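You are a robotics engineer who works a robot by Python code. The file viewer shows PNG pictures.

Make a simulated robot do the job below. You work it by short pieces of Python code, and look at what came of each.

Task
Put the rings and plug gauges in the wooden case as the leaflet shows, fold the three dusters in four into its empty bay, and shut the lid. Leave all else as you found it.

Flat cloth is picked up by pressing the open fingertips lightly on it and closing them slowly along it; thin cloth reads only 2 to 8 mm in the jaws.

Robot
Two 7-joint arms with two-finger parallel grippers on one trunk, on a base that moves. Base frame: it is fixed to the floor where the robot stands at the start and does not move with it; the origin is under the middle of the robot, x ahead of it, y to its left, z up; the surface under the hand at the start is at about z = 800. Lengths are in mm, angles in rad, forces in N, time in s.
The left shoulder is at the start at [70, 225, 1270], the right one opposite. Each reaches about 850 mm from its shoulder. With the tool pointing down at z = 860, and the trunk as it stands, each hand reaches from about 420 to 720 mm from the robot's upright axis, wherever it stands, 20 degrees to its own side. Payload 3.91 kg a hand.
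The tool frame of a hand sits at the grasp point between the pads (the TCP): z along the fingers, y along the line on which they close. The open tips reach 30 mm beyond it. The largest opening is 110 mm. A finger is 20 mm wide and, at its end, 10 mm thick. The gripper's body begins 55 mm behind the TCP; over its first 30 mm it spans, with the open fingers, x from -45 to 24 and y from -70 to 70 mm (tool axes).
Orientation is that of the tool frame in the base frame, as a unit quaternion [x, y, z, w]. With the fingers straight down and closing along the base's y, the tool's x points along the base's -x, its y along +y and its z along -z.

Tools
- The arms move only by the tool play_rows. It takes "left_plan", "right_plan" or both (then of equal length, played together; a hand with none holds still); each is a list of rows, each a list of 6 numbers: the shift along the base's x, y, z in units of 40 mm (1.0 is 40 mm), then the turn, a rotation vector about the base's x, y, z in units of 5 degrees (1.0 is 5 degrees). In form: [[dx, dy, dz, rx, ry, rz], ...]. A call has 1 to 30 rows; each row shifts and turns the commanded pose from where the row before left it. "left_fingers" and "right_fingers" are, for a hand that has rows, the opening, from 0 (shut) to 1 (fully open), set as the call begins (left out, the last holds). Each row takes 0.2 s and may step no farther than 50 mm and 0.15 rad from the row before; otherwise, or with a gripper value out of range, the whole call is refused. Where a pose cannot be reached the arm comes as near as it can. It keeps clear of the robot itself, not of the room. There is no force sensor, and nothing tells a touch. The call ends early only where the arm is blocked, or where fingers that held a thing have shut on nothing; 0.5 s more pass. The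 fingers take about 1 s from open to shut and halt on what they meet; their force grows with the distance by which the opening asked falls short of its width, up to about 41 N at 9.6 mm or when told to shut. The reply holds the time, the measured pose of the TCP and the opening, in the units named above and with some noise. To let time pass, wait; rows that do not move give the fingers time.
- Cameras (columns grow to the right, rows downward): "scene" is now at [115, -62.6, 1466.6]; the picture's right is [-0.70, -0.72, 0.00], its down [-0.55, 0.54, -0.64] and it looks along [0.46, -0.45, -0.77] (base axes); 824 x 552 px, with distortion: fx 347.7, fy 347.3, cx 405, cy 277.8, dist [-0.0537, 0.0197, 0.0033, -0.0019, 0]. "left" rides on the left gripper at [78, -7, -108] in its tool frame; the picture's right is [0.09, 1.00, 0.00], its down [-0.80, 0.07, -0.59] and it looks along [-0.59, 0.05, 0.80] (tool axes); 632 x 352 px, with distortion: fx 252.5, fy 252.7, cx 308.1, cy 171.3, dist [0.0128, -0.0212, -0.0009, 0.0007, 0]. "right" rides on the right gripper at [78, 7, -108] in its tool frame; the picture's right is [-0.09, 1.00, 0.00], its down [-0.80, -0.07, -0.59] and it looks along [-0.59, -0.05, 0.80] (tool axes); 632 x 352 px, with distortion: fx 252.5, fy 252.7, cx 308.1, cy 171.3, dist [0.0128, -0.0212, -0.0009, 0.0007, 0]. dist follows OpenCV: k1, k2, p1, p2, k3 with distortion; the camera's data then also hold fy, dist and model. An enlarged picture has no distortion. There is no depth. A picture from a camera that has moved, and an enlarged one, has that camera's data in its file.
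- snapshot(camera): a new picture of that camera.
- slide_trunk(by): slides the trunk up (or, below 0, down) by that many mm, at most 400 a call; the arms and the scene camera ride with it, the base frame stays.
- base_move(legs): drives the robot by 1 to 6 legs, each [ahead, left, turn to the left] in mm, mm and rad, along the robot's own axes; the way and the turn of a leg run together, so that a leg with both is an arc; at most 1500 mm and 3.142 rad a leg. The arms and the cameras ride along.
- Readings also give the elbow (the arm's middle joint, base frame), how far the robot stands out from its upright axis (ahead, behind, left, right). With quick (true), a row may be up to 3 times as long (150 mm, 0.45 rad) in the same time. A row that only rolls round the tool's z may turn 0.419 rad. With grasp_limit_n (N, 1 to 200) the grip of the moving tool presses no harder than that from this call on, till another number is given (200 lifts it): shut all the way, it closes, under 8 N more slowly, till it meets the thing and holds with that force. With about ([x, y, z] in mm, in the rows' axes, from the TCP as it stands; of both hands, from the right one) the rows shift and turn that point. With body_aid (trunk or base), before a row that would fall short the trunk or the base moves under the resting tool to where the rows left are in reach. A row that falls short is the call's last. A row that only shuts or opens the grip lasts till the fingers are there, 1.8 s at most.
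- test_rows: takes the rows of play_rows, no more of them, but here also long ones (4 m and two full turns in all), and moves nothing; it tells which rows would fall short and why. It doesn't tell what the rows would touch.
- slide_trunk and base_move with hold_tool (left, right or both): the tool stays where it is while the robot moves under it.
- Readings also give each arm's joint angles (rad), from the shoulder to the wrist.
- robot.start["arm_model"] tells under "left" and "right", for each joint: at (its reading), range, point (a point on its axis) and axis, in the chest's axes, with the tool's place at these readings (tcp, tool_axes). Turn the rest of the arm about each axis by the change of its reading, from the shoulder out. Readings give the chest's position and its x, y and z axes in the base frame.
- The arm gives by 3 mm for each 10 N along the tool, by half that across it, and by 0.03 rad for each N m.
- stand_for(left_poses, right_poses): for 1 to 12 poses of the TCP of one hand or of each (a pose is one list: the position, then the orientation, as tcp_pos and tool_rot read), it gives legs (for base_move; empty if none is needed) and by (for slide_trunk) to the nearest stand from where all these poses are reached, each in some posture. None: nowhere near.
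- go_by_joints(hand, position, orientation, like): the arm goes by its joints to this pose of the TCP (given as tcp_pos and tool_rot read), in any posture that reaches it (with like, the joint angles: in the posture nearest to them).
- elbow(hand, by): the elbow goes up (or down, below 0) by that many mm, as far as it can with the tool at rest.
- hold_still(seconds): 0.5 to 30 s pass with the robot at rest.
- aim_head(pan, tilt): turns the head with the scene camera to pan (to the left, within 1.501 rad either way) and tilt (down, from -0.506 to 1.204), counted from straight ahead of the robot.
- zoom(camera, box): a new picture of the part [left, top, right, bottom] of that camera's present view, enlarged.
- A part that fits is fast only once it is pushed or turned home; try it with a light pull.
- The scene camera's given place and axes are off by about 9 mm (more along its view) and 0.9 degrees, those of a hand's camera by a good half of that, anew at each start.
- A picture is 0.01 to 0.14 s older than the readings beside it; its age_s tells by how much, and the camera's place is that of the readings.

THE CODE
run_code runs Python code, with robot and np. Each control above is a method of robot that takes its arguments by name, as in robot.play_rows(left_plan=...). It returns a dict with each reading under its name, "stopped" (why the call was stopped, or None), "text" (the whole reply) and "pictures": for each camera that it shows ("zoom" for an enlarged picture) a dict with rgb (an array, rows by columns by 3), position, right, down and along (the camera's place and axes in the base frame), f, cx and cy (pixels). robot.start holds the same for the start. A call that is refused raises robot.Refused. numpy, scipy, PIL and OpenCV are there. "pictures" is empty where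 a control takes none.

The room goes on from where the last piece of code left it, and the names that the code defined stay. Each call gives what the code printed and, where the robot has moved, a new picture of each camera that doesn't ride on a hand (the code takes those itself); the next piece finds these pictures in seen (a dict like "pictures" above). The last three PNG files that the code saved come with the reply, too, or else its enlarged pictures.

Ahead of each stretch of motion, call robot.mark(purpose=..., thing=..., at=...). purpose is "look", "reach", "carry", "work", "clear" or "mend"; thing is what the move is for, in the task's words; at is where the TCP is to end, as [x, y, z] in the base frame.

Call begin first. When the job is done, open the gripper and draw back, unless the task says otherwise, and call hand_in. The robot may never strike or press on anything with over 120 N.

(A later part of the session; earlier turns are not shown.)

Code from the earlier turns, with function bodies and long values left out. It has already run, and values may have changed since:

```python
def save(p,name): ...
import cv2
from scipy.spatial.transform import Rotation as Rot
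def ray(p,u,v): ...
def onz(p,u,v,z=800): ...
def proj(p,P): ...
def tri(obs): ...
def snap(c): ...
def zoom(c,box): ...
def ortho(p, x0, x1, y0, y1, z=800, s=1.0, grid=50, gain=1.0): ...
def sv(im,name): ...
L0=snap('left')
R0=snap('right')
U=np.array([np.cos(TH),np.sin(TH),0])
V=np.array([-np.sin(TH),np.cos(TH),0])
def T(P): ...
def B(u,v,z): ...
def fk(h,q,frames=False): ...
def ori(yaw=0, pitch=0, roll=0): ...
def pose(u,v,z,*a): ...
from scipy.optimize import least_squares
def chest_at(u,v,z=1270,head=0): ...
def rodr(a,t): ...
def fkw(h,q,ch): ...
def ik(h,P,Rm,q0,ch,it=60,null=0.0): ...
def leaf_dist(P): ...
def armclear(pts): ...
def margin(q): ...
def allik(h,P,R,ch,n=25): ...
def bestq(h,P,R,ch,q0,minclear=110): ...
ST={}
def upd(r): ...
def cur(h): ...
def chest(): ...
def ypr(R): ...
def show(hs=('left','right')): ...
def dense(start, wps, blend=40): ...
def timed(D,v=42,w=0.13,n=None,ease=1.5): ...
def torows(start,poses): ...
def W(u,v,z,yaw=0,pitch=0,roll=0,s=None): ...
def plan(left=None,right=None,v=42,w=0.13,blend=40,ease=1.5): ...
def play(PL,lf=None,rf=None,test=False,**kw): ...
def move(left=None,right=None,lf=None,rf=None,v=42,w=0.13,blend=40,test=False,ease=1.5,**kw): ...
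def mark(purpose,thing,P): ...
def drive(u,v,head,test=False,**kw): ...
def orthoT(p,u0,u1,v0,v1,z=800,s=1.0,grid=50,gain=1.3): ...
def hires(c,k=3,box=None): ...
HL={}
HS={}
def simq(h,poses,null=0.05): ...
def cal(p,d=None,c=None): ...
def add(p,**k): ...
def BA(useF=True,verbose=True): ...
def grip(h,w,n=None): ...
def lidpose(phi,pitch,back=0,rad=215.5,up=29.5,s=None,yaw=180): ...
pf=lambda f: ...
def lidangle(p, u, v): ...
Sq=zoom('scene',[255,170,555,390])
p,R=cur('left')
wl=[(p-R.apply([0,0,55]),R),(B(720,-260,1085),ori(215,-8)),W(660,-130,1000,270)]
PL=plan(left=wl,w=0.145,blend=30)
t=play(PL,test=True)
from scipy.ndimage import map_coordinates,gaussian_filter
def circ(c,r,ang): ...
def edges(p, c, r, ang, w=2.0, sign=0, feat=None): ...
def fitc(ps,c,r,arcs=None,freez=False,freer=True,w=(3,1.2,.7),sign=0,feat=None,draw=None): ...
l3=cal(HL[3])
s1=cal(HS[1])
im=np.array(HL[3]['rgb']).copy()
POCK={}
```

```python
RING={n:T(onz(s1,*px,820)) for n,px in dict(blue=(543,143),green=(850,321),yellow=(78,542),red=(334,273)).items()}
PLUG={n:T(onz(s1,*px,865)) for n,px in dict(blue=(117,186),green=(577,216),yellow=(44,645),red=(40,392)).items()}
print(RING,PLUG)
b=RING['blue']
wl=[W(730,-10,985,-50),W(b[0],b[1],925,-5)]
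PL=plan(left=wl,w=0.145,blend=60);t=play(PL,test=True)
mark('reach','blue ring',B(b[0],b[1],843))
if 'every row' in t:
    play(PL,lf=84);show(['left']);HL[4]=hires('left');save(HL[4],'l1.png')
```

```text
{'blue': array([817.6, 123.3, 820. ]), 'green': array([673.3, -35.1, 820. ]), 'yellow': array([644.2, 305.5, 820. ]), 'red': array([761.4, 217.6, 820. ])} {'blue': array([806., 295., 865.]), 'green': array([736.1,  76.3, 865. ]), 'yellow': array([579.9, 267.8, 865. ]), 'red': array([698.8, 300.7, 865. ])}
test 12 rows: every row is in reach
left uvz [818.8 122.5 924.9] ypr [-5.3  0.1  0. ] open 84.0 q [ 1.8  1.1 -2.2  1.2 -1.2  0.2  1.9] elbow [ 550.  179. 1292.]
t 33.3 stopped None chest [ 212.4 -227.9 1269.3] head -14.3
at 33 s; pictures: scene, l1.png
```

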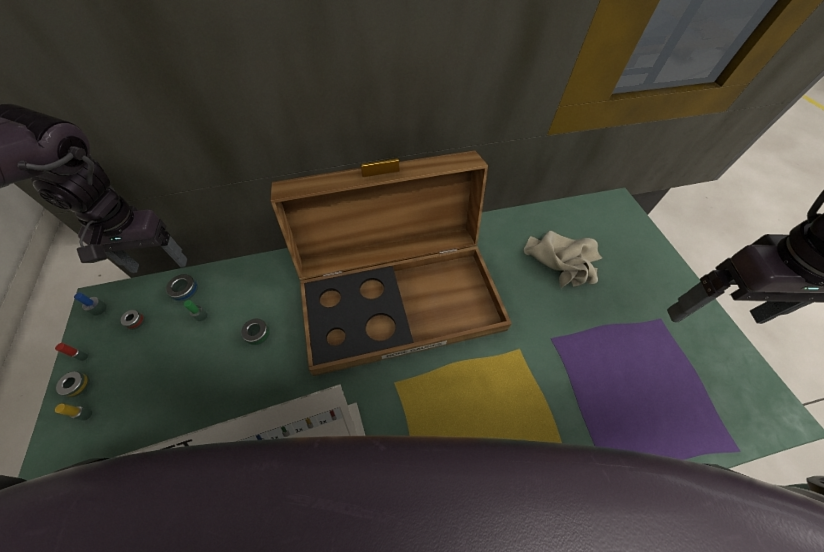

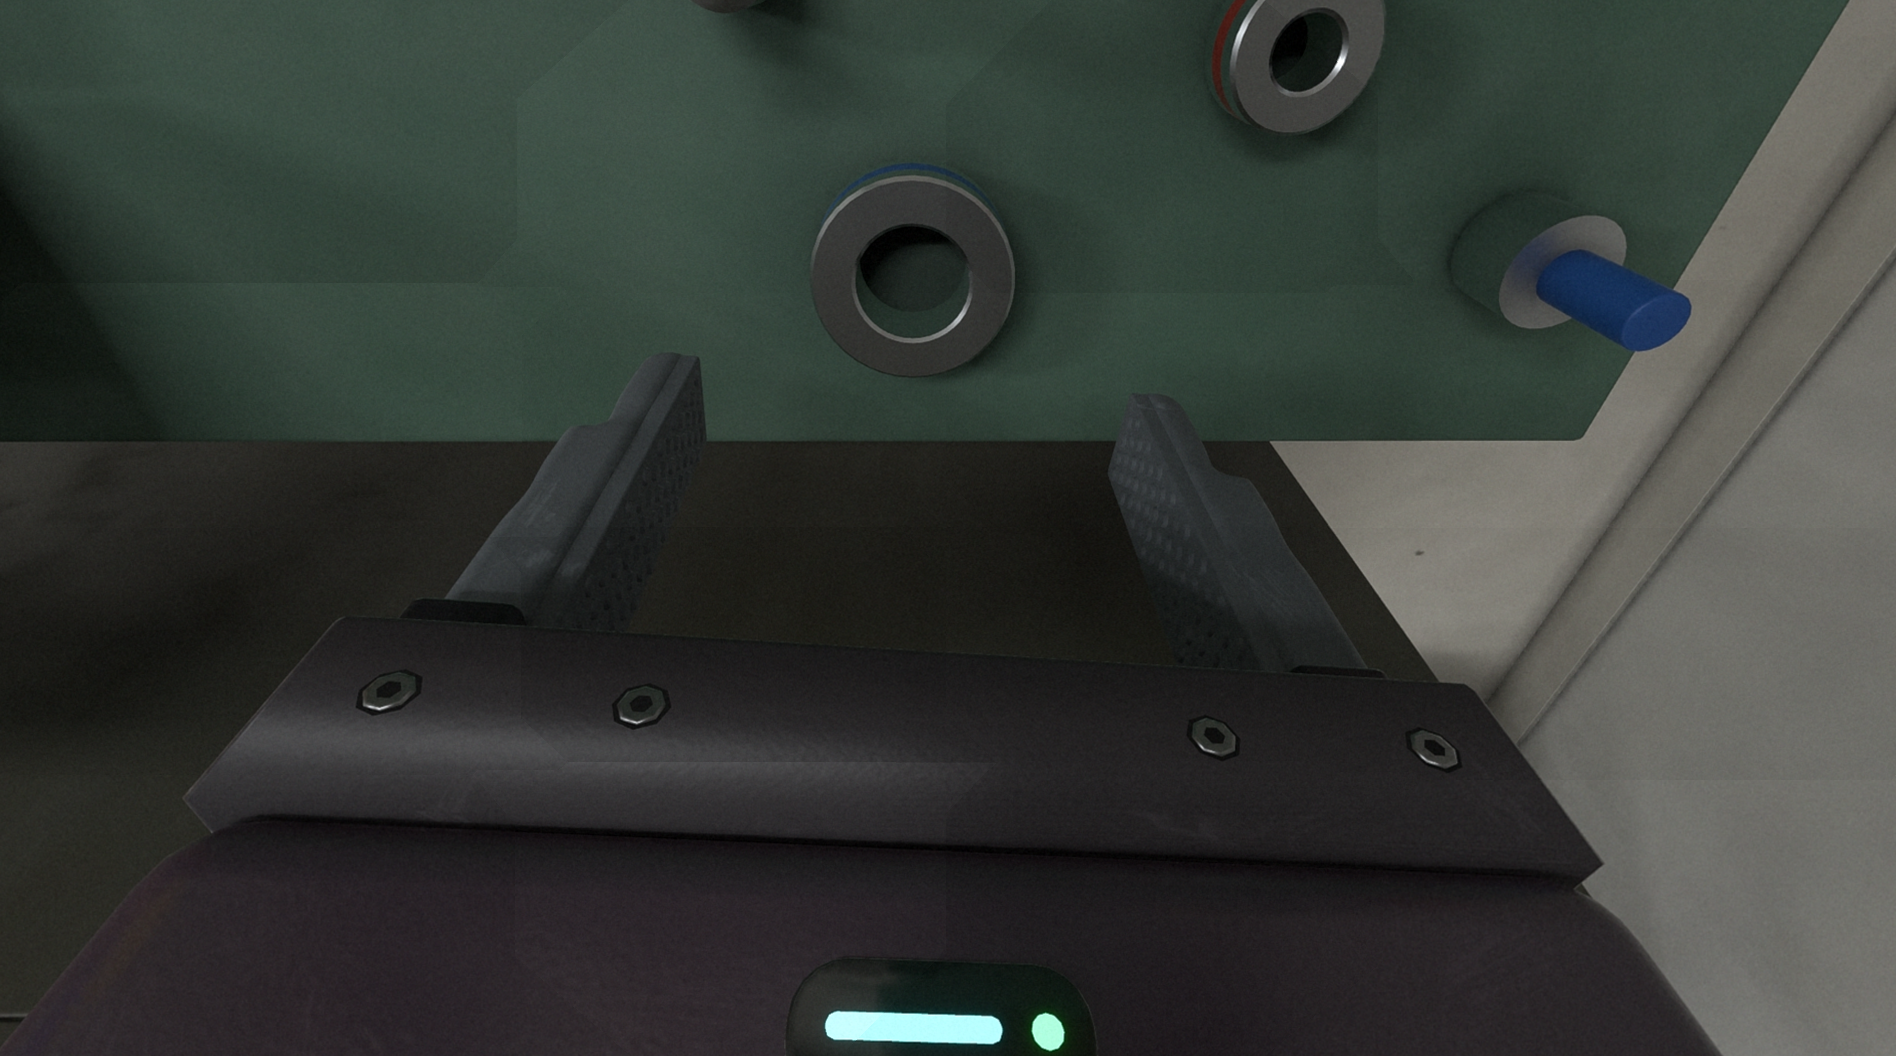

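```python
l4=cal(HL[4]);l0=cal(HL[0])
print('blue ring',*[ (T(x[0]),x[1]) for x in [tri([(l4,913,277),(l0,1675,424)]),tri([(l4,913,277),(l0,1675,424),(s1,543,143)])]])
print('red ring',*[ (T(x[0]),x[1]) for x in [tri([(l4,1310,52),(l0,1876,323),(s1,334,273)])]])
print('blue plug top',*[ (T(x[0]),x[1]) for x in [tri([(l4,1657,322),(s1,117,186)])]])
print('green plug top',*[ (T(x[0]),x[1]) for x in [tri([(l0,1708,352),(s1,577,216)])]])
print('green ring',*[ (T(x[0]),x[1]) for x in [tri([(l0,1492,246),(s1,850,321)])]])
print('table corner',T(onz(l4,1582,439,800)),T(onz(s1,116,152,800)))
im=np.array(HL[4]['rgb']).copy()
for z in (816,818,820,822):
    a=fitc([l4],[817.6,123.3,z],16.5,w=(2.5,1,.6));b=fitc([l0],a[0],a[1],w=(2.5,1,.6));print(z,a[:2],b[:2])
def zat(c,P,half=45):
    p=cal(snap(c),c=c);uv=proj(p,P)[0];h=half*p['f']/((P-p['position'])@p['along'])
    Hh,Wd=p['rgb'].shape[:2];k=min(6,Hh/(2*h));tw,th=Wd/k,Hh/k
    a=np.clip(uv[0]-tw/2,0,Wd-tw);b=np.clip(uv[1]-th/2,0,Hh-th)
    z=zoom(c,[a,b,a+tw,b+th]);z['cam']=c
    if c!='scene':z['tcp']=cur(c)
    return z
z=zat('left',B(817,123,815),36);save(z,'z1.png')
```

```text
blue ring (array([817.4, 121.6, 818.6]), array([0.2, 0.2])) (array([817.2, 122. , 819.6]), array([0.5, 1. , 1.3]))
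red ring (array([763. , 219.1, 815.6]), array([0.6, 1.2, 1.6]))
blue plug top (array([817.3, 308.1, 850.7]), array([0.2, 0.2]))
green plug top (array([741.6,  81.3, 855.7]), array([0.7, 0.7]))
green ring (array([673.1, -35.1, 819.4]), array([0.4, 0.4]))
table corner [882.2 359.1 800. ] [881.5 361.6 800. ]
816 (array([820.2, 121.2, 816. ]), np.float64(16.65553565763449)) (array([820. , 124.5, 816. ]), np.float64(16.34612664387243))
818 (array([819.5, 121.2, 818. ]), np.float64(16.498630187180197)) (array([818.5, 122.4, 818. ]), np.float64(16.164974401297968))
820 (array([818.7, 121.3, 820. ]), np.float64(16.34713156918624)) (array([817.1, 120.6, 820. ]), np.float64(16.218300648081023))
822 (array([818. , 121.3, 822. ]), np.float64(16.189141431190514)) (array([816.9, 119. , 822. ]), np.float64(16.9798001683009))
at 33 s; pictures: z1.png
```

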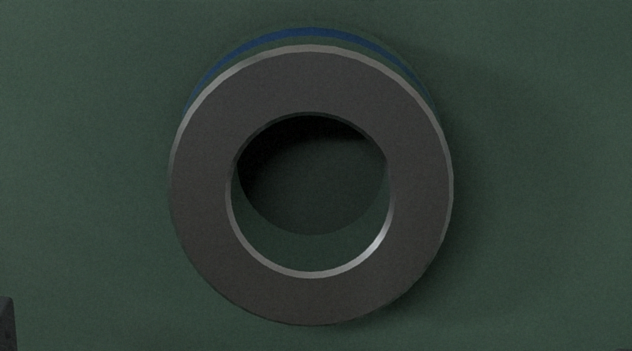

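```python
def fitz(p,c,r,arc,z0,w=2.5):
    ang=np.radians(np.arange(*arc,3.));z=z0
    for ww in (w,1):
        uv,g=edges(p,[c[0],c[1],z],r,ang,ww);Rs=[ray(p,*x) for x in uv];O=T(np.array([o for o,d in Rs]));Dd=T(np.array([d for o,d in Rs]))
        def res(x):
            P=O+Dd*((x[0]-O[:,2])/Dd[:,2])[:,None];return np.hypot(P[:,0]-c[0],P[:,1]-c[1])-r
        z=least_squares(res,[z],loss='cauchy',f_scale=.25).x[0]
    return round(z,2),np.median(np.abs(res([z]))).round(2)
for n,a in POCK.items():print(n,fitz(l3,a[0],a[1],(230,310),810))
def facefit(p,c,ro,ri,arcs_o=None,arcs_i=None,freer=True,draw=None,frame=None):
    # edges of the flat top face of a ring, searched from the face outward and inward
    if '_g' not in p: p['_g']=gaussian_filter(np.asarray(p['rgb'],float),(1,1,0))
    G=p['_g'];c=np.array(c,float)
    for it,w in enumerate((3,1.6,1.2)):
        pts=[];kind=[]
        for kk,(r,sg,arcs) in enumerate(((ro,1,arcs_o),(ri,-1,arcs_i))):
            if r is None or arcs==[]:continue
            ang=np.concatenate([np.radians(np.arange(a,b,3.)) for a,b in (arcs or [(0,360)])]);ds=np.arange(-w,w,0.04)
            UV=np.array([proj(p,circ(c,r+sg*d,ang)) for d in ds])
            I=np.stack([map_coordinates(G[...,k],[UV[...,1],UV[...,0]],order=1,mode='nearest') for k in range(3)],-1)
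            g=np.linalg.norm(np.gradient(gaussian_filter(I,(2,1,0)),axis=0),axis=-1)/0.04
            for j in range(len(ang)):
                x=g[:,j];th=max(0.3*x.max(),2.5*np.median(x[:len(x)//3]))
                k=[i for i in range(3,len(x)-3) if x[i]>=th and x[i]==x[i-3:i+4].max()]
                if k:pts.append(UV[k[0],j]);kind.append(kk)
        kind=np.array(kind);Rs=[ray(p,*x) for x in pts];O=T(np.array([o for o,d in Rs]));Dd=T(np.array([d for o,d in Rs]));P=O+Dd*((c[2]-O[:,2])/Dd[:,2])[:,None]
        r0=np.array([ro or 0,ri or 0])
        def res(x):return np.hypot(P[:,0]-x[0],P[:,1]-x[1])-(x[2:4] if freer else r0)[kind]
        s=least_squares(res,np.r_[c[:2],r0],loss='cauchy',f_scale=.12);c[:2]=s.x[:2]
        if freer: ro=s.x[2] if ro else ro;ri=s.x[3] if ri else ri
    e=res(s.x)
    if draw is not None:
        for uv,x in zip(pts,e):cv2.circle(draw,(int(round(uv[0])),int(round(uv[1]))),1,(0,255,255) if abs(x)<.25 else (255,0,0),-1)
    return c,ro,ri,round(float(np.mean(np.abs(e)<.25)),2)
np.set_printoptions(precision=2)
zc=cal(z);im=np.array(z['rgb']).copy();a=facefit(zc,[818,121.5,819.5],29,17,draw=im);print(a);sv(im,'z1.png')
print('bore bottom',fitz(zc,a[0],a[2]-1,(-50,50),801))
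```

```text
red (np.float64(811.62), np.float64(0.16))
yellow (np.float64(811.87), np.float64(0.12))
blue (np.float64(811.97), np.float64(0.18))
green (np.float64(811.86), np.float64(0.22))
(array([819.81, 121.27, 819.5 ]), np.float64(28.0705696704488), np.float64(17.237951731970078), 0.91)
bore bottom (np.float64(798.31), np.float64(0.03))
at 33 s; pictures: z1.png
```

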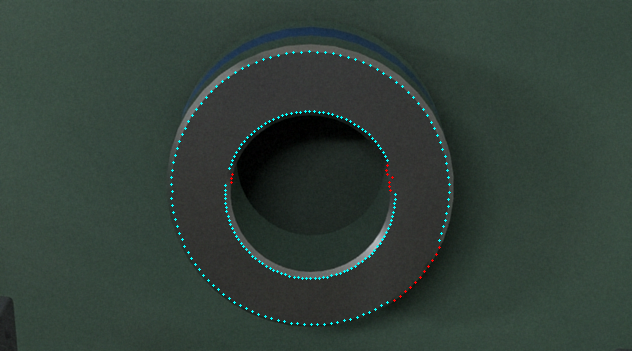

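```python
mark('reach','blue ring',B(819.5,121.3,841.5))
move(left=[W(819.5,121.3,841.3,-5)],v=28,lf=80);show(['left'])
z1=zat('left',B(819.5,121.3,820),36)
grip('left',0,35);show(['left'])
z2=zat('left',B(819.5,121.3,820),36)
for zz,nm in((z1,'z1.png'),(z2,'z2.png')):
    im=np.array(zz['rgb']).copy();a=facefit(cal(zz),[819.5,121.3,820],28,17.2,draw=im);print(a);sv(im,nm)
```

```text
left uvz [818.5 121.4 841.8] ypr [-4.8  0.2 -0.1] open 80.1 q [ 1.51  0.98 -2.12  1.1  -1.    0.23  1.93] elbow [ 565.  163. 1249.]
t 34.8 stopped None chest [ 212.4 -228.  1269.9] head -14.3
left uvz [818.8 121.8 841.1] ypr [-4.7  0.1 -0.1] open 57.7 q [ 1.51  0.98 -2.12  1.09 -1.01  0.23  1.93] elbow [ 566.  161. 1249.]
t 35.9 stopped None chest [ 212.5 -227.8 1269.9] head -14.3
(array([819.29, 122.4 , 820.  ]), np.float64(28.037110711803287), np.float64(17.228108190684615), 0.88)
(array([819.09, 121.52, 820.  ]), np.float64(28.058279951032986), np.float64(17.21107492357664), 0.87)
at 36 s; pictures: scene, z1.png, z2.png
```

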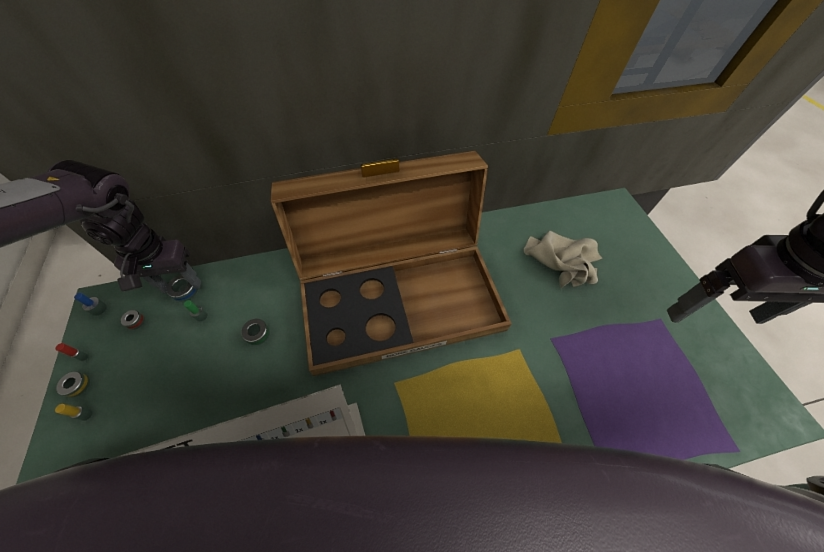

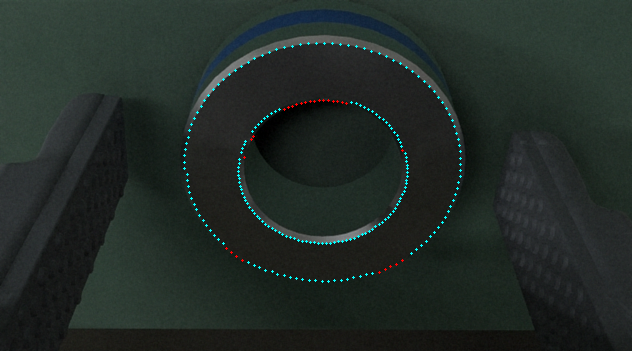

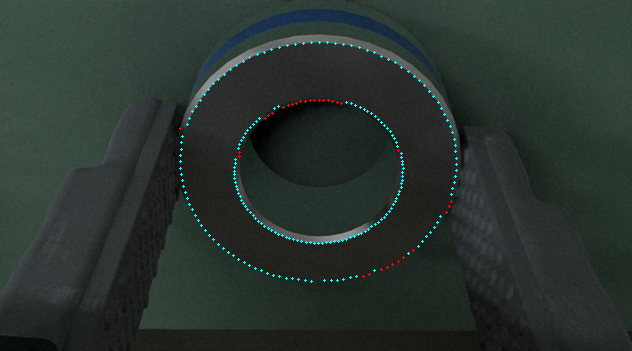

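```python
def intool(z,c):
    p,R=z['tcp'];return R.inv().apply(B(*c)-p)
HELD=intool(z2,a[0]);print('ring in tool',HELD)
pk=POCK['blue'][0]
wl=[W(819,121.5,935,-5),W(670,-80,945,-22),W(pk[0],pk[1],925,-32),W(pk[0],pk[1],890,-32,s=25)]
PL=plan(left=wl,v=40,blend=45);t=play(PL,test=True)
mark('carry','blue ring',B(pk[0],pk[1],853))
if 'every row' in t:
    play(PL);show(['left']);HL[5]=hires('left',4,[150,0,470,215]);save(HL[5],'l1.png')
```

```text
ring in tool [-0.28 -0.21 21.1 ]
test 17 rows: every row is in reach
left uvz [ 614.  -291.   889.7] ypr [-32.2  -0.    0. ] open 57.7 q [ 1.56  0.32 -1.95  1.76 -1.2  -0.08  2.69] elbow [ 632.  -24. 1261.]
t 40.5 stopped None chest [ 212.3 -230.2 1271.1] head -14.3
at 40 s; pictures: scene, l1.png
```

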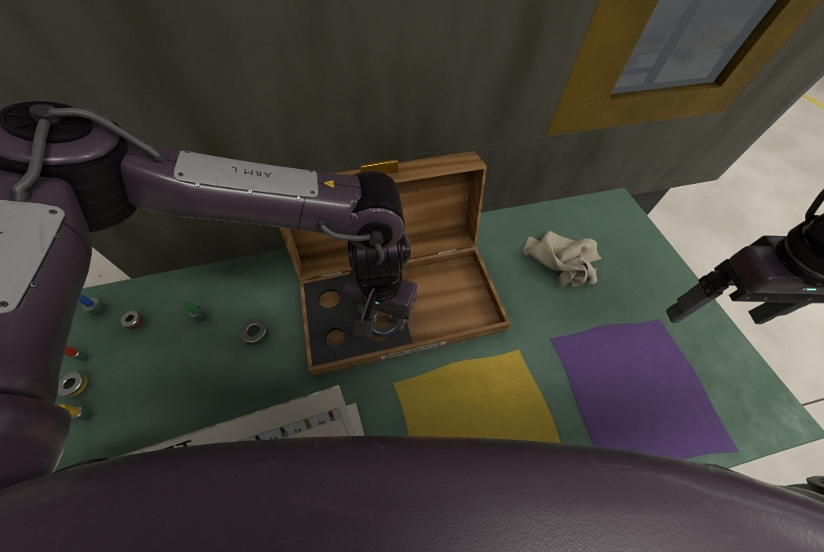

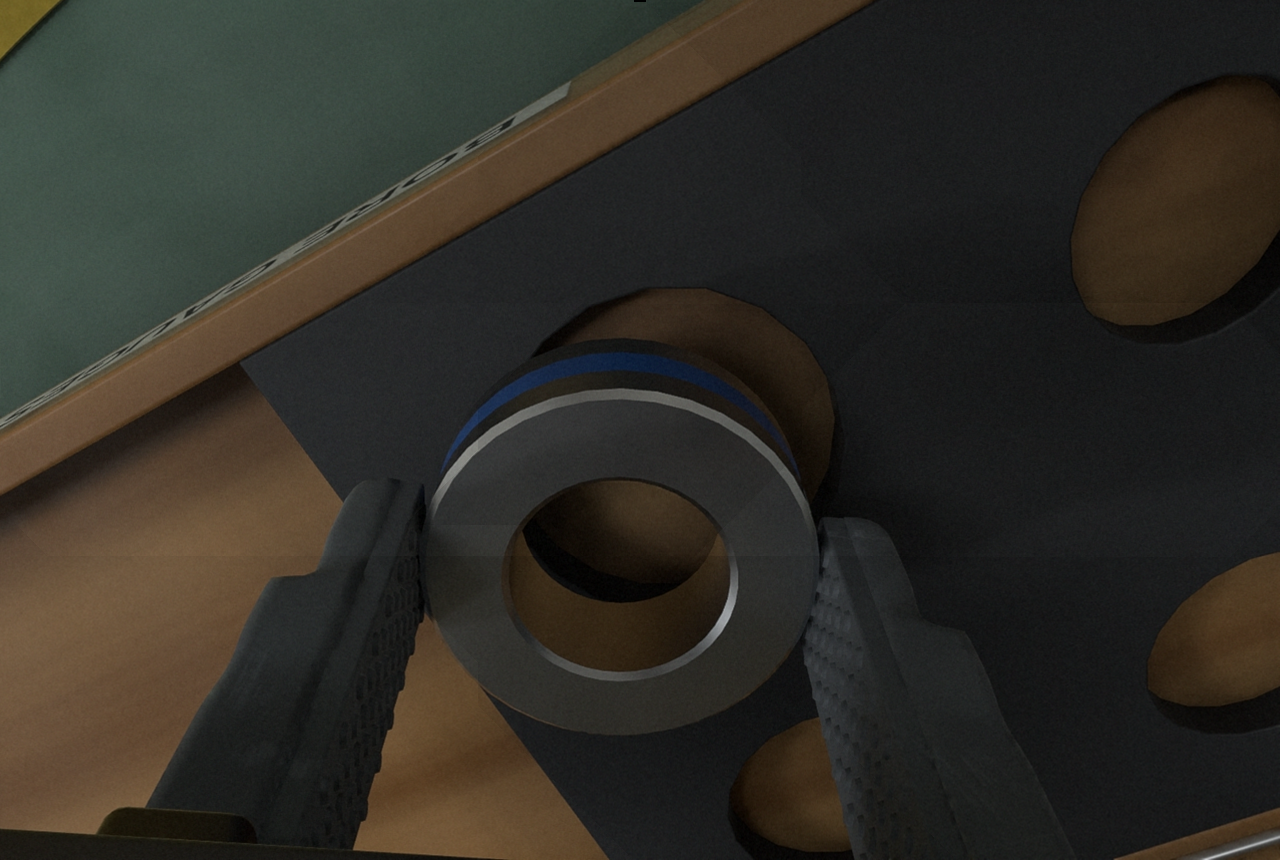

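```python
l5=cal(HL[5])
for z in (830,832,834,836):
    o=[]
    for n,px,r0 in(('red',(786,377),20),('yellow',(1006,394),23),('blue',(788,547),31),('green',(980,561),26)):
        c=T(onz(l3,*px,z));a=fitc([l3],c,r0*.96,w=(4,1.5,.7));o.append(a)
    print(z,[ (x[0][:2].round(2).tolist(),round(x[1],2)) for x in o])
    b=fitc([l5],o[0][0],o[0][1],arcs=[(170,400)],w=(3,1.2,.6));print('   red l5',b)
    b=fitc([l5],o[2][0],o[2][1],arcs=[(70,190)],w=(3,1.2,.6),freer=False);print('   blue l5',b)
```

```text
830 [([615.03, -195.89], np.float64(18.95)), ([703.74, -195.87], np.float64(22.45)), ([615.09, -284.45], np.float64(29.96)), ([705.68, -284.41], np.float64(25.92))]
   red l5 (array([ 616.15, -194.12,  830.  ]), np.float64(18.074152833203154), np.float64(0.2086801962796443), np.float64(0.8311688311688312))
   blue l5 (array([ 616.97, -282.65,  830.  ]), np.float64(29.959046005503193), np.float64(0.14587237307446443), np.float64(0.925))
832 [([615.31, -194.85], np.float64(18.81)), ([703.37, -194.83], np.float64(22.29)), ([615.36, -282.77], np.float64(29.74)), ([705.29, -282.72], np.float64(25.73))]
   red l5 (array([ 616.14, -194.22,  832.  ]), np.float64(18.735120633627236), np.float64(0.10573240456166388), np.float64(0.987012987012987))
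   blue l5 (array([ 616.26, -282.41,  832.  ]), np.float64(29.738939568377756), np.float64(0.13071902232366206), np.float64(0.925))
834 [([615.58, -193.81], np.float64(18.67)), ([703.0, -193.78], np.float64(22.12)), ([615.64, -281.08], np.float64(29.52)), ([704.9, -281.03], np.float64(25.54))]
   red l5 (array([ 615.28, -194.98,  834.  ]), np.float64(18.506111668083086), np.float64(0.09995611774746749), np.float64(0.987012987012987))
   blue l5 (array([ 615.57, -282.11,  834.  ]), np.float64(29.520401202310055), np.float64(0.11927014514826872), np.float64(0.975))
836 [([615.86, -192.77], np.float64(18.53)), ([702.63, -192.75], np.float64(21.96)), ([615.91, -279.39], np.float64(29.3)), ([704.51, -279.34], np.float64(25.35))]
   red l5 (array([ 614.42, -195.74,  836.  ]), np.float64(18.270757142588092), np.float64(0.1049864634741482), np.float64(0.987012987012987))
   blue l5 (array([ 614.82, -281.91,  836.  ]), np.float64(29.302619491364688), np.float64(0.12936024833638093), np.float64(0.95))
at 40 s; pictures: none, as the robot has not moved
```

```python
ZF=833
for n,px,r0 in(('red',(786,377),20),('yellow',(1006,394),23),('blue',(788,547),31),('green',(980,561),26)):
    POCK[n]=fitc([l3],T(onz(l3,*px,ZF)),r0*.96,w=(4,1.5,.7))
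print(POCK)
print(np.array([zoom('left',[100,100,200,200])['position'] for i in range(5)]))
r=robot.snapshot(camera='left');print(r.keys())
MOUNT={}
for h,sy in(('left',-7),('right',7)):
    p0=(L0 if h=='left' else R0);P0=np.array(robot.start[h+'_tcp_pos']);Q0=Rot.from_quat(robot.start[h+'_tool_rot'])
    MOUNT[h]=(Q0.inv().apply(p0['position']-P0),Q0.inv()*Rot.from_matrix(np.array([p0['right'],p0['down'],p0['along']]).T));print(MOUNT[h][0])
p,R=cur('left');print(R.inv().apply(HL[5]['position']-p))
im=np.array(HL[5]['rgb']).copy()
a=facefit(l5,T(p+R.apply(HELD)),28.05,17.2,draw=im);b=fitc([l5],POCK['blue'][0],POCK['blue'][1],arcs=[(70,190)],w=(3,1.2,.6),freer=False,draw=im);print(a,b);sv(im,'l1.png')
print(fitz(l3,POCK['blue'][0],POCK['blue'][1],(230,310),823))
```

```text
{'red': (array([ 615.45, -194.33,  833.  ]), np.float64(18.738047251705243), np.float64(0.07976069997299895), np.float64(0.9916666666666667)), 'yellow': (array([ 703.19, -194.31,  833.  ]), np.float64(22.20552090420118), np.float64(0.07992104346545759), np.float64(0.9833333333333333)), 'blue': (array([ 615.5 , -281.92,  833.  ]), np.float64(29.6297967038971), np.float64(0.10472866336297493), np.float64(0.95)), 'green': (array([ 705.1 , -281.88,  833.  ]), np.float64(25.639015143568294), np.float64(0.10227392508114264), np.float64(0.9666666666666667))}
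[[ 463.4 -383.8  997.7]
 [ 463.4 -383.8  997.7]
 [ 463.4 -383.8  997.7]
 [ 463.4 -383.8  997.7]
 [ 463.4 -383.8  997.7]]
dict_keys(['stopped', 'text', 'taken', 'pictures'])
[  77.52   -7.   -108.05]
[  77.23    6.82 -108.08]
[  77.54   -6.86 -108.  ]
(array([ 614.34, -290.96,  868.6 ]), np.float64(28.057201373347514), np.float64(17.212161896894365), 0.92) (array([ 615.94, -282.24,  833.  ]), np.float64(29.6297967038971), np.float64(0.12896995769895092), np.float64(0.95))
(np.float64(823.37), np.float64(0.19))
at 40 s; pictures: l1.png
```

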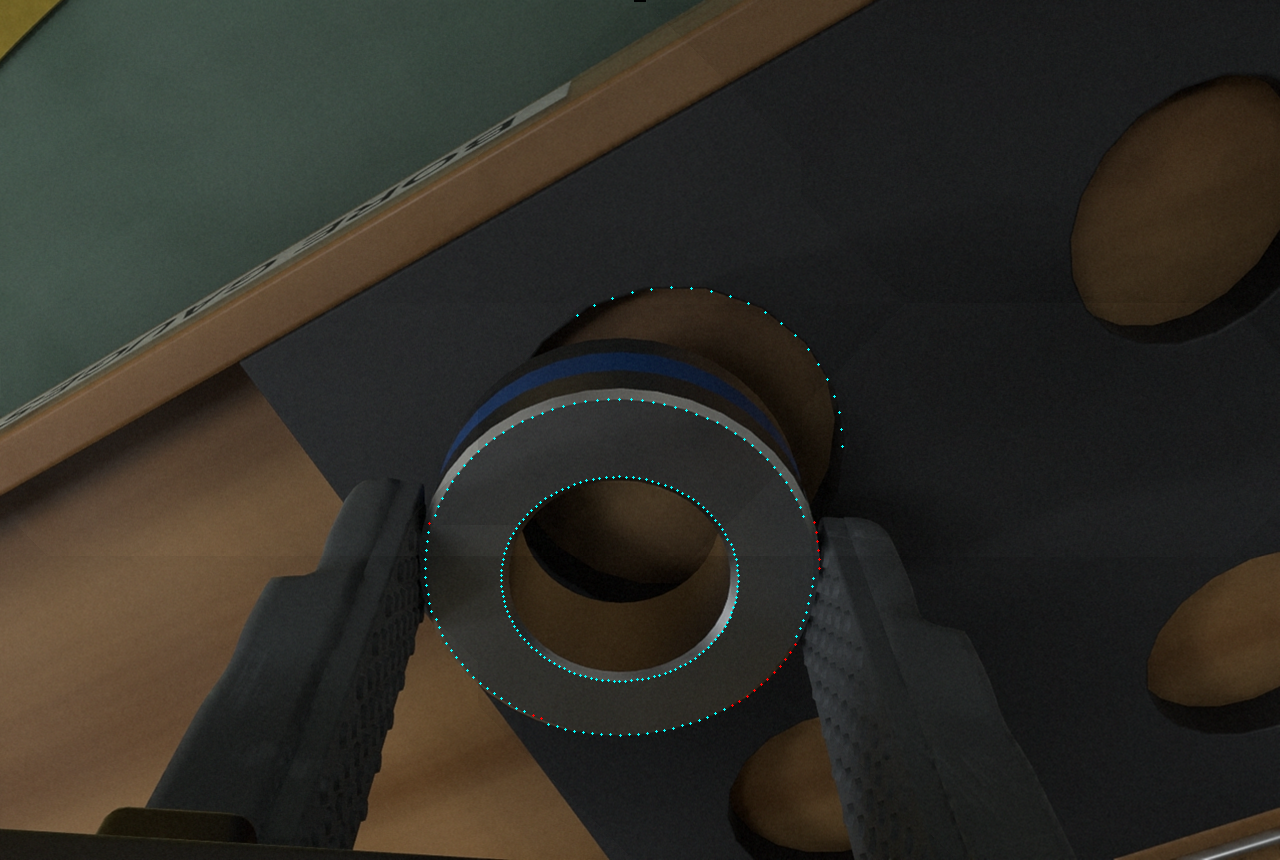

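```python
def shift(h,du,dv,dz,R=None,**k):
    p,Q=cur(h);return move(**{h:[(p+B(du,dv,dz),R or Q)]},**k)
shift('left',1.6,8.72,-11.5,v=12);show(['left'])
HL[6]=hires('left',4,[150,0,470,215]);l6=cal(HL[6]);p,R=cur('left')
im=np.array(HL[6]['rgb']).copy()
a=facefit(l6,T(p+R.apply(HELD)),28.05,17.2,draw=im);b=fitc([l6],POCK['red'][0],POCK['red'][1],arcs=[(170,400)],w=(3,1.2,.6),freer=False,draw=im);print(a,b)
b0=fitc([l5],POCK['red'][0],POCK['red'][1],arcs=[(170,400)],w=(3,1.2,.6),freer=False);print(b0, 'pocket now',np.array([615.94,-282.24])+b[0][:2]-b0[0][:2])
sv(im,'l1.png')
```

```text
left uvz [ 615.9 -282.1  878.3] ypr [-32.2  -0.    0. ] open 57.7 q [ 1.54  0.34 -1.97  1.76 -1.18 -0.1   2.66] elbow [ 632.  -17. 1255.]
t 41.4 stopped None chest [ 212.3 -230.2 1271.1] head -14.3
(array([ 616.08, -282.02,  857.2 ]), np.float64(28.038890168257655), np.float64(17.19306997550336), 0.93) (array([ 615.53, -194.73,  833.  ]), np.float64(18.738047251705243), np.float64(0.1288152409966692), np.float64(0.987012987012987))
(array([ 615.68, -194.46,  833.  ]), np.float64(18.738047251705243), np.float64(0.11828383797209696), np.float64(1.0)) pocket now [ 615.8  -282.51]
at 41 s; pictures: scene, l1.png
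```

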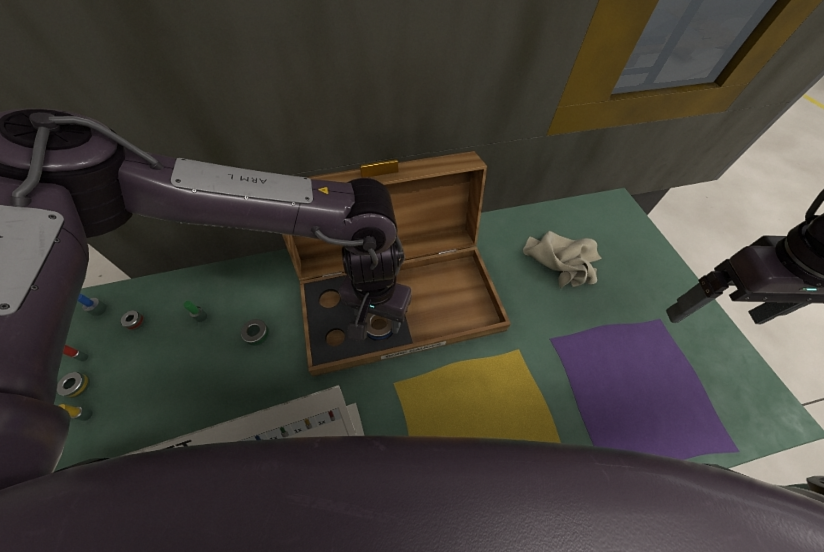

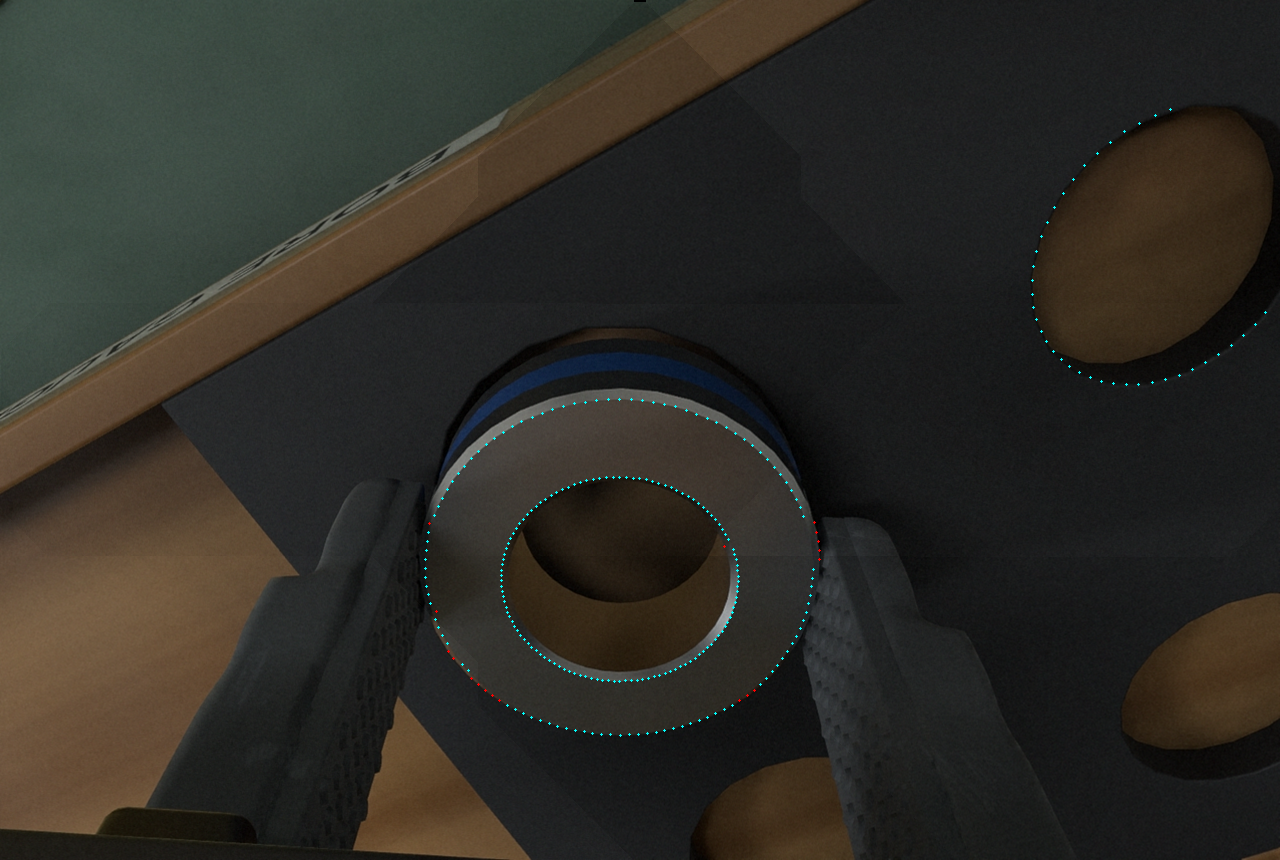

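```python
p,R=cur('left')
move(left=[(p+B(-.25,-.45,-3),R),(p+B(-.25,-.45,-13.8),R)],v=6,blend=0);show(['left'])
z=zat('left',cur('left')[0]+R.apply(HELD),42);im=np.array(z['rgb']).copy();p,R=cur('left')
a=facefit(cal(z),T(p+R.apply(HELD)),28.05,17.2,draw=im);print(a,intool(z,a[0]));sv(im,'z1.png')
```

```text
left uvz [ 615.5 -282.5  865.1] ypr [-32.2   0.1   0. ] open 57.7 q [ 1.52  0.33 -1.98  1.73 -1.15 -0.12  2.65] elbow [ 632.  -19. 1247.]
t 42.7 stopped None chest [ 212.2 -230.2 1271.1] head -14.3
(array([ 615.74, -282.67,  844.  ]), np.float64(28.077894830909187), np.float64(17.212752035038626), 0.93) [-0.23 -0.07 21.1 ]
at 43 s; pictures: scene, z1.png
```

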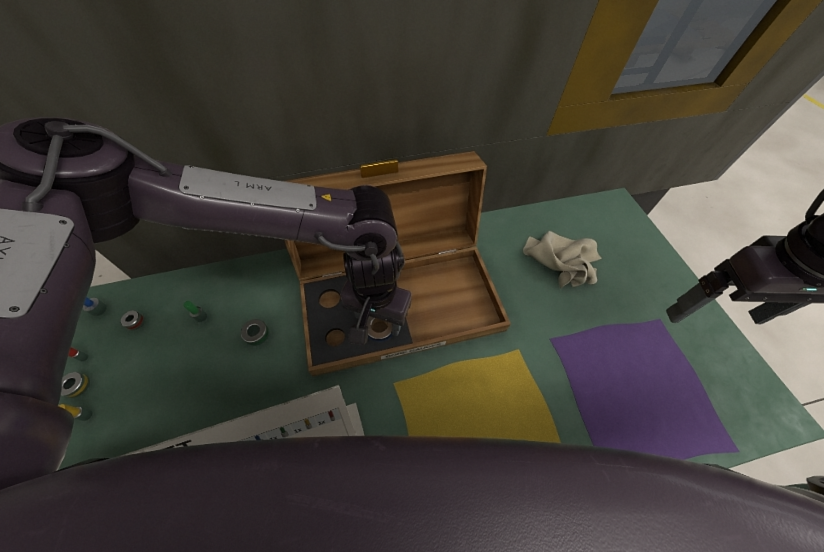

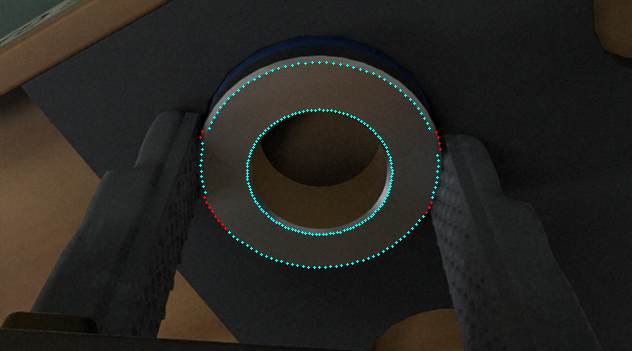

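```python
def ringz(z,c,ro,ri,name=None,**k):
    im=np.array(z['rgb']).copy();a=facefit(cal(z),c,ro,ri,draw=im,**k)
    if name:sv(im,name)
    return a
mark('clear','blue ring',cur('left')[0]+[0,0,50])
grip('left',72)
z=zat('left',B(615.7,-282.6,843),42);print('after release',ringz(z,[615.7,-282.6,843.4],28.05,17.2,'z1.png'))
p,R=cur('left')
mark('reach','green ring',B(673.1,-35.1,841.3))
move(left=[(p+[0,0,50],R),W(673.1,-35.1,915,-20),W(673.1,-35.1,890,-20,s=25)],blend=35,lf=74);show(['left'])
z=zat('left',B(673.1,-35.1,820),36);a=ringz(z,[673.1,-35.1,820],24,14.5,'z2.png');print(a)
```

```text
after release (array([ 615.86, -282.69,  843.4 ]), np.float64(28.13772679494079), np.float64(17.247708592392943), 0.91)
left uvz [673.2 -34.4 890.8] ypr [-20.1  -0.1   0.1] open 74.5 q [ 1.69  1.11 -2.12  1.94 -1.14 -0.11  2.26] elbow [ 541.  190. 1277.]
t 45.9 stopped None chest [ 211.7 -228.3 1269.6] head -14.3
(array([674.76, -35.25, 820.  ]), np.float64(23.9570855017036), np.float64(13.677312757625911), 0.9)
at 46 s; pictures: scene, z1.png, z2.png
```

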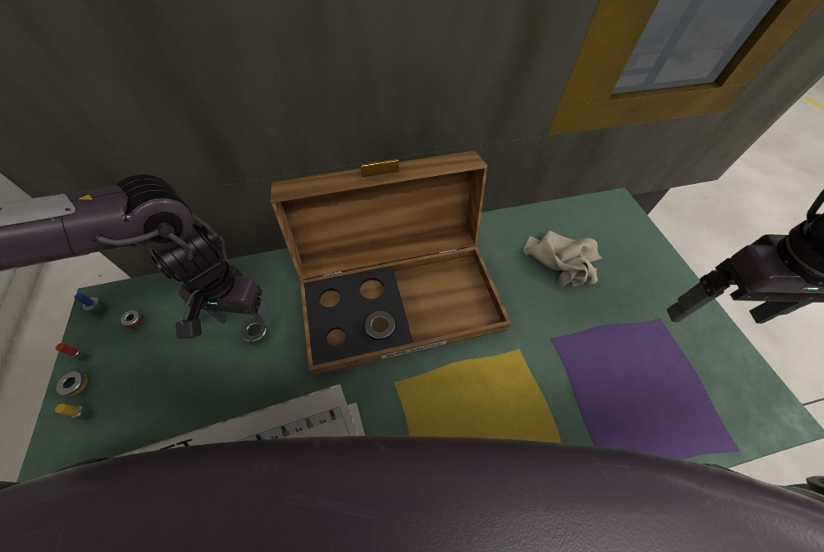

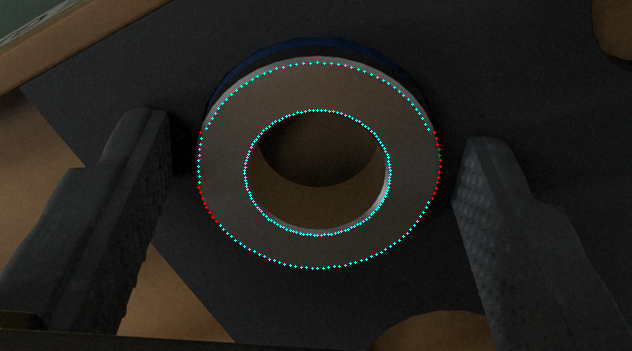

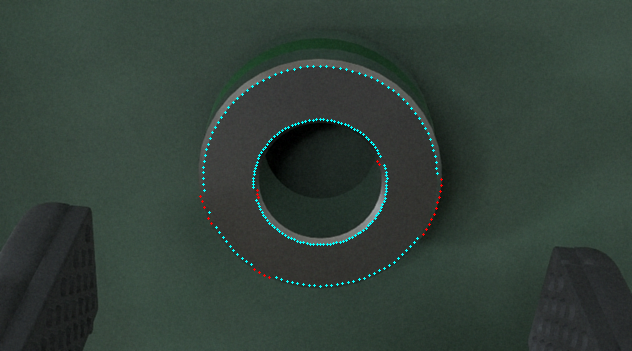

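```python
RD_={'blue':(28.05,17.2)};SEAT={'blue':np.array([615.86,-282.69,843.4])}
def pickring(n,a,yaw):
    global HELD
    c=a[0];RD_[n]=(a[1],a[2])
    move(left=[W(c[0],c[1],841.3,yaw)],v=22);grip('left',0,35);show(['left'])
    z=zat('left',B(c[0],c[1],820),36);a2=ringz(z,c,a[1],a[2],'z1.png');HELD=intool(z,a2[0]);print('held',a2,HELD)
    return abs(ST['left_opening']-2*(a[1]+1))<2.5
def hover(n,via,yaw):
    pk=POCK[n][0]+[.3,-.3,0];p,R=cur('left');y0=ypr(R)[0]
    wl=[(np.r_[p[:2],930],R)]+via+[W(pk[0],pk[1],930,yaw),W(pk[0],pk[1],898,yaw,s=25)]
    PL=plan(left=wl,v=40,blend=45);t=play(PL,test=True)
    mark('carry',n+' ring',B(pk[0],pk[1],864.5))
    if 'every row' in t:
        play(PL);show(['left']);return align(n)
def align(n):
    p,R=cur('left');yaw=ypr(R)[0];z=zat('left',p+R.apply([5,0,35]),42);im=np.array(z['rgb']).copy();zc=cal(z)
    a=facefit(zc,T(p+R.apply(HELD)),*RD_[n],draw=im)
    b=fitc([zc],POCK[n][0],POCK[n][1],arcs=[(yaw+180-72,yaw+180+72)],w=(2.5,1.2,.6),freer=False,draw=im);sv(im,'z2.png')
    d=b[0][:2]-a[0][:2];print('ring',a,'pocket',b,'shift',d,'tilt',ypr(R));return d,a,b
if pickring('green',a,-20): res=hover('green',[W(675,-160,935,-14)],-10)
```

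```text
left uvz [674.6 -36.  841.5] ypr [-20.1   0.2  -0.3] open 48.6 q [ 1.56  1.05 -2.13  1.84 -1.01 -0.15  2.22] elbow [ 552.  178. 1258.]
t 48.4 stopped None chest [ 211.7 -228.3 1269.7] head -14.3
held (array([674.12, -36.09, 820.  ]), np.float64(24.01337800271395), np.float64(13.69013360073317), 0.95) [ 0.53 -0.11 21.5 ]
test 11 rows: every row is in reach
left uvz [ 705.1 -282.5  897.7] ypr [-10.2   0.    0.4] open 48.6 q [ 1.58  0.32 -1.95  1.48 -1.2   0.04  2.81] elbow [ 633.  -22. 1266.]
t 51.8 stopped None chest [ 212.6 -230.2 1269.7] head -14.3
ring (array([ 704.73, -282.36,  876.2 ]), np.float64(23.942961585776665), np.float64(13.699435464880077), 0.9) pocket (array([ 705.95, -282.37,  833.  ]), np.float64(25.639015143568294), np.float64(0.11169521453080833), np.float64(1.0)) shift [ 1.22 -0.01] tilt [-10.21   0.04   0.36]
at 52 s; pictures: scene, z1.png, z2.png
```

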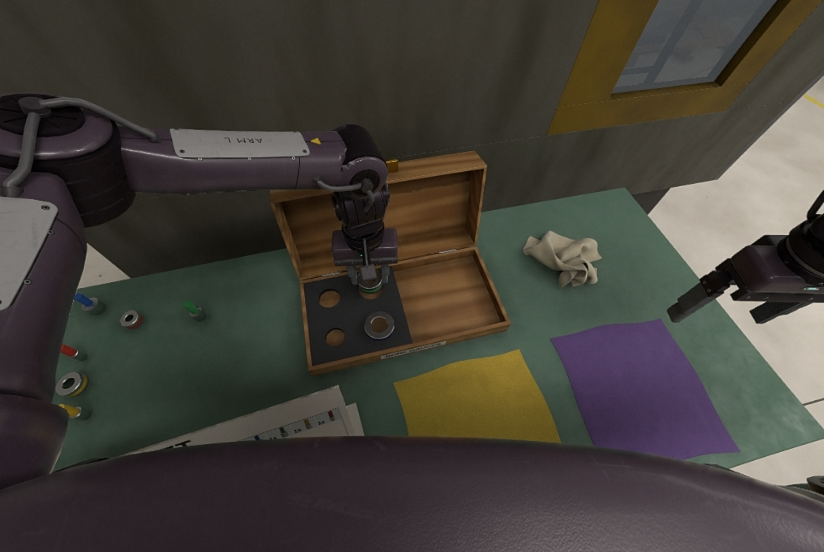

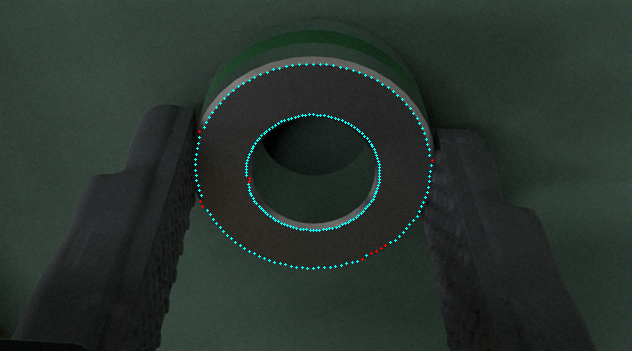

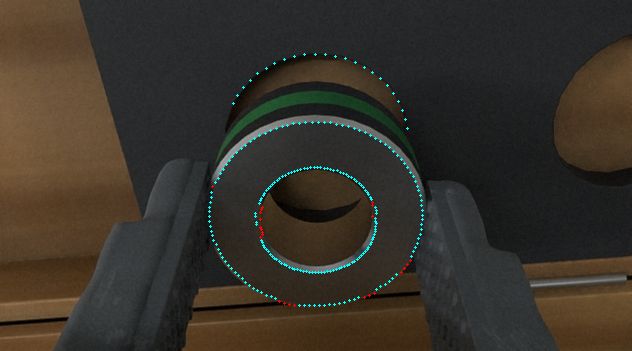

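```python
def insert(n,res):
    d,a,b=res;p,R=cur('left');dz=843.4-a[0][2]
    move(left=[(p+B(d[0],d[1],dz+14),R,12),(p+B(d[0],d[1],dz),R,6)],blend=0);show(['left'])
    p,R=cur('left');z=zat('left',p+R.apply(HELD),36);a2=ringz(z,T(p+R.apply(HELD)),*RD_[n],'z1.png');print(a2,intool(z,a2[0])-HELD)
    ok=a2[0][2]<844.8 and np.linalg.norm(intool(z,a2[0])-HELD)<0.7
    if ok:
        mark('clear',n+' ring',p+[0,0,50]);grip('left',2*RD_[n][0]+16)
        z=zat('left',B(*a2[0]),36);a3=ringz(z,[a2[0][0],a2[0][1],843.4],*RD_[n],'z1.png');SEAT[n]=a3[0];print('seated',a3)
    return ok
def toring(n,c,yaw,ro,ri,via=[]):
    p,R=cur('left');mark('reach',n+' ring',B(c[0],c[1],841.3))
    PL=plan(left=[(np.r_[p[:2],925],R)]+via+[W(c[0],c[1],930,yaw),W(c[0],c[1],897,yaw,s=25)],blend=40);t=play(PL,test=True)
    if 'every row' not in t:return
    play(PL,lf=2*ro+24);show(['left'])
    z=zat('left',B(c[0],c[1],820),36);a=ringz(z,[c[0],c[1],820],ro,ri,'z2.png');print(a);return a
if insert('green',res): a=toring('yellow',[645,306],0,20.6,11,[W(680,-150,930,-10)])
```

```text
left uvz [ 706.7 -282.   865.7] ypr [-10.2  -0.    0.2] open 48.6 q [ 1.52  0.3  -1.97  1.42 -1.16  0.01  2.77] elbow [ 631.  -29. 1247.]
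t 53.2 stopped None chest [ 212.5 -230.1 1269.8] head -14.3
(array([ 706.36, -282.12,  844.2 ]), np.float64(24.03671441387643), np.float64(13.676245293053633), 0.89) [-0.21 -0.13 -0.  ]
seated (array([ 706.57, -281.8 ,  843.4 ]), np.float64(24.15050127841244), np.float64(13.740999202071436), 0.92)
test 18 rows: every row is in reach
left uvz [644.8 304.9 897.2] ypr [-0.2 -0.1 -0.2] open 63.7 q [ 1.71  1.74 -2.04  1.44 -1.24  0.02  1.52] elbow [ 375.  271. 1256.]
t 58.8 stopped None chest [ 211.2 -226.9 1269.8] head -14.3
(array([645.53, 304.1 , 820.  ]), np.float64(20.49413877720625), np.float64(11.176123502381676), 0.9)
at 59 s; pictures: scene, z1.png, z2.png
```

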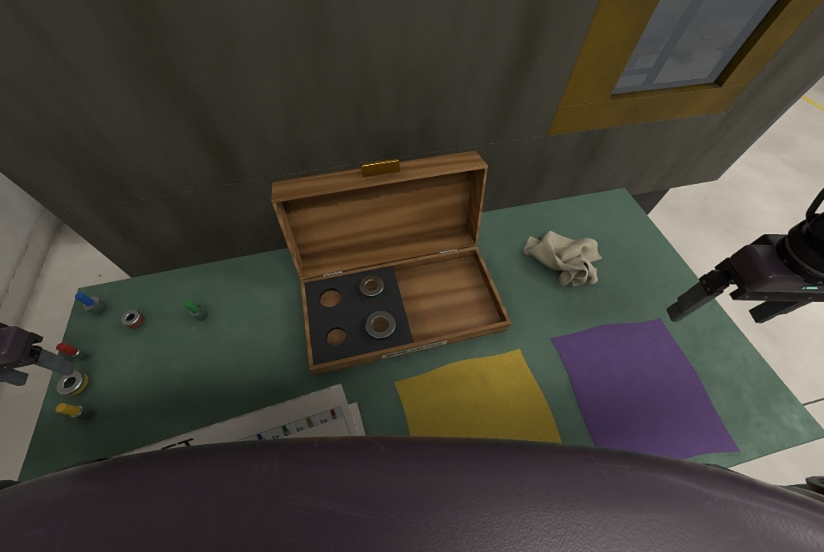

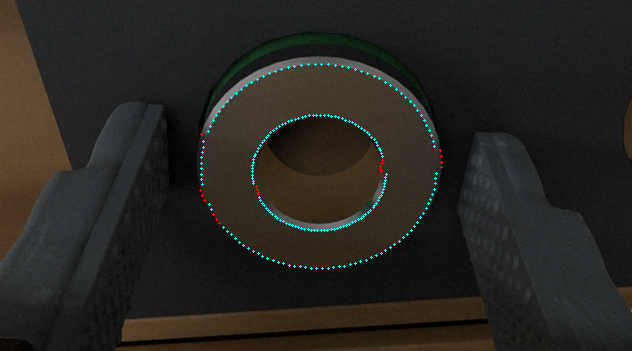

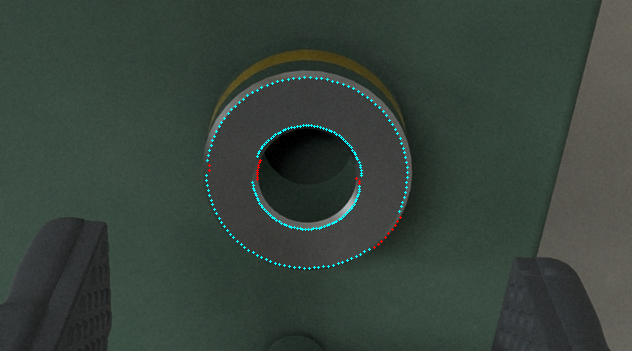

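```python
HL[7]=hires('left')
if pickring('yellow',a,0): res=hover('yellow',[W(660,-60,935,-5)],-5)
save(HL[7],'l1.png')
```

```text
left uvz [645.1 304.6 840.9] ypr [-0.1 -0.   0.2] open 42.3 q [ 1.6   1.64 -2.18  1.38 -1.    0.1   1.59] elbow [ 402.  266. 1258.]
t 61.6 stopped None chest [ 211.2 -226.9 1269.7] head -14.3
held (array([646.75, 304.29, 820.  ]), np.float64(20.551052498037023), np.float64(11.18753355576953), 0.97) [-1.69 -0.41 20.9 ]
test 18 rows: every row is in reach
left uvz [ 702.6 -194.5  898.7] ypr [-4.7 -0.1  0.3] open 42.3 q [ 1.56  0.62 -1.9   1.69 -1.24 -0.05  2.8 ] elbow [ 619.   64. 1260.]
t 66.3 stopped None chest [ 212.4 -229.4 1268. ] head -14.3
ring (array([ 704.12, -194.58,  877.8 ]), np.float64(20.504441802126156), np.float64(11.193182626240676), 0.8) pocket (array([ 703.92, -194.23,  833.  ]), np.float64(22.20552090420118), np.float64(0.09149381078686325), np.float64(0.9583333333333334)) shift [-0.2   0.34] tilt [-4.73 -0.06  0.34]
at 66 s; pictures: scene, z1.png, z2.png, l1.png
```

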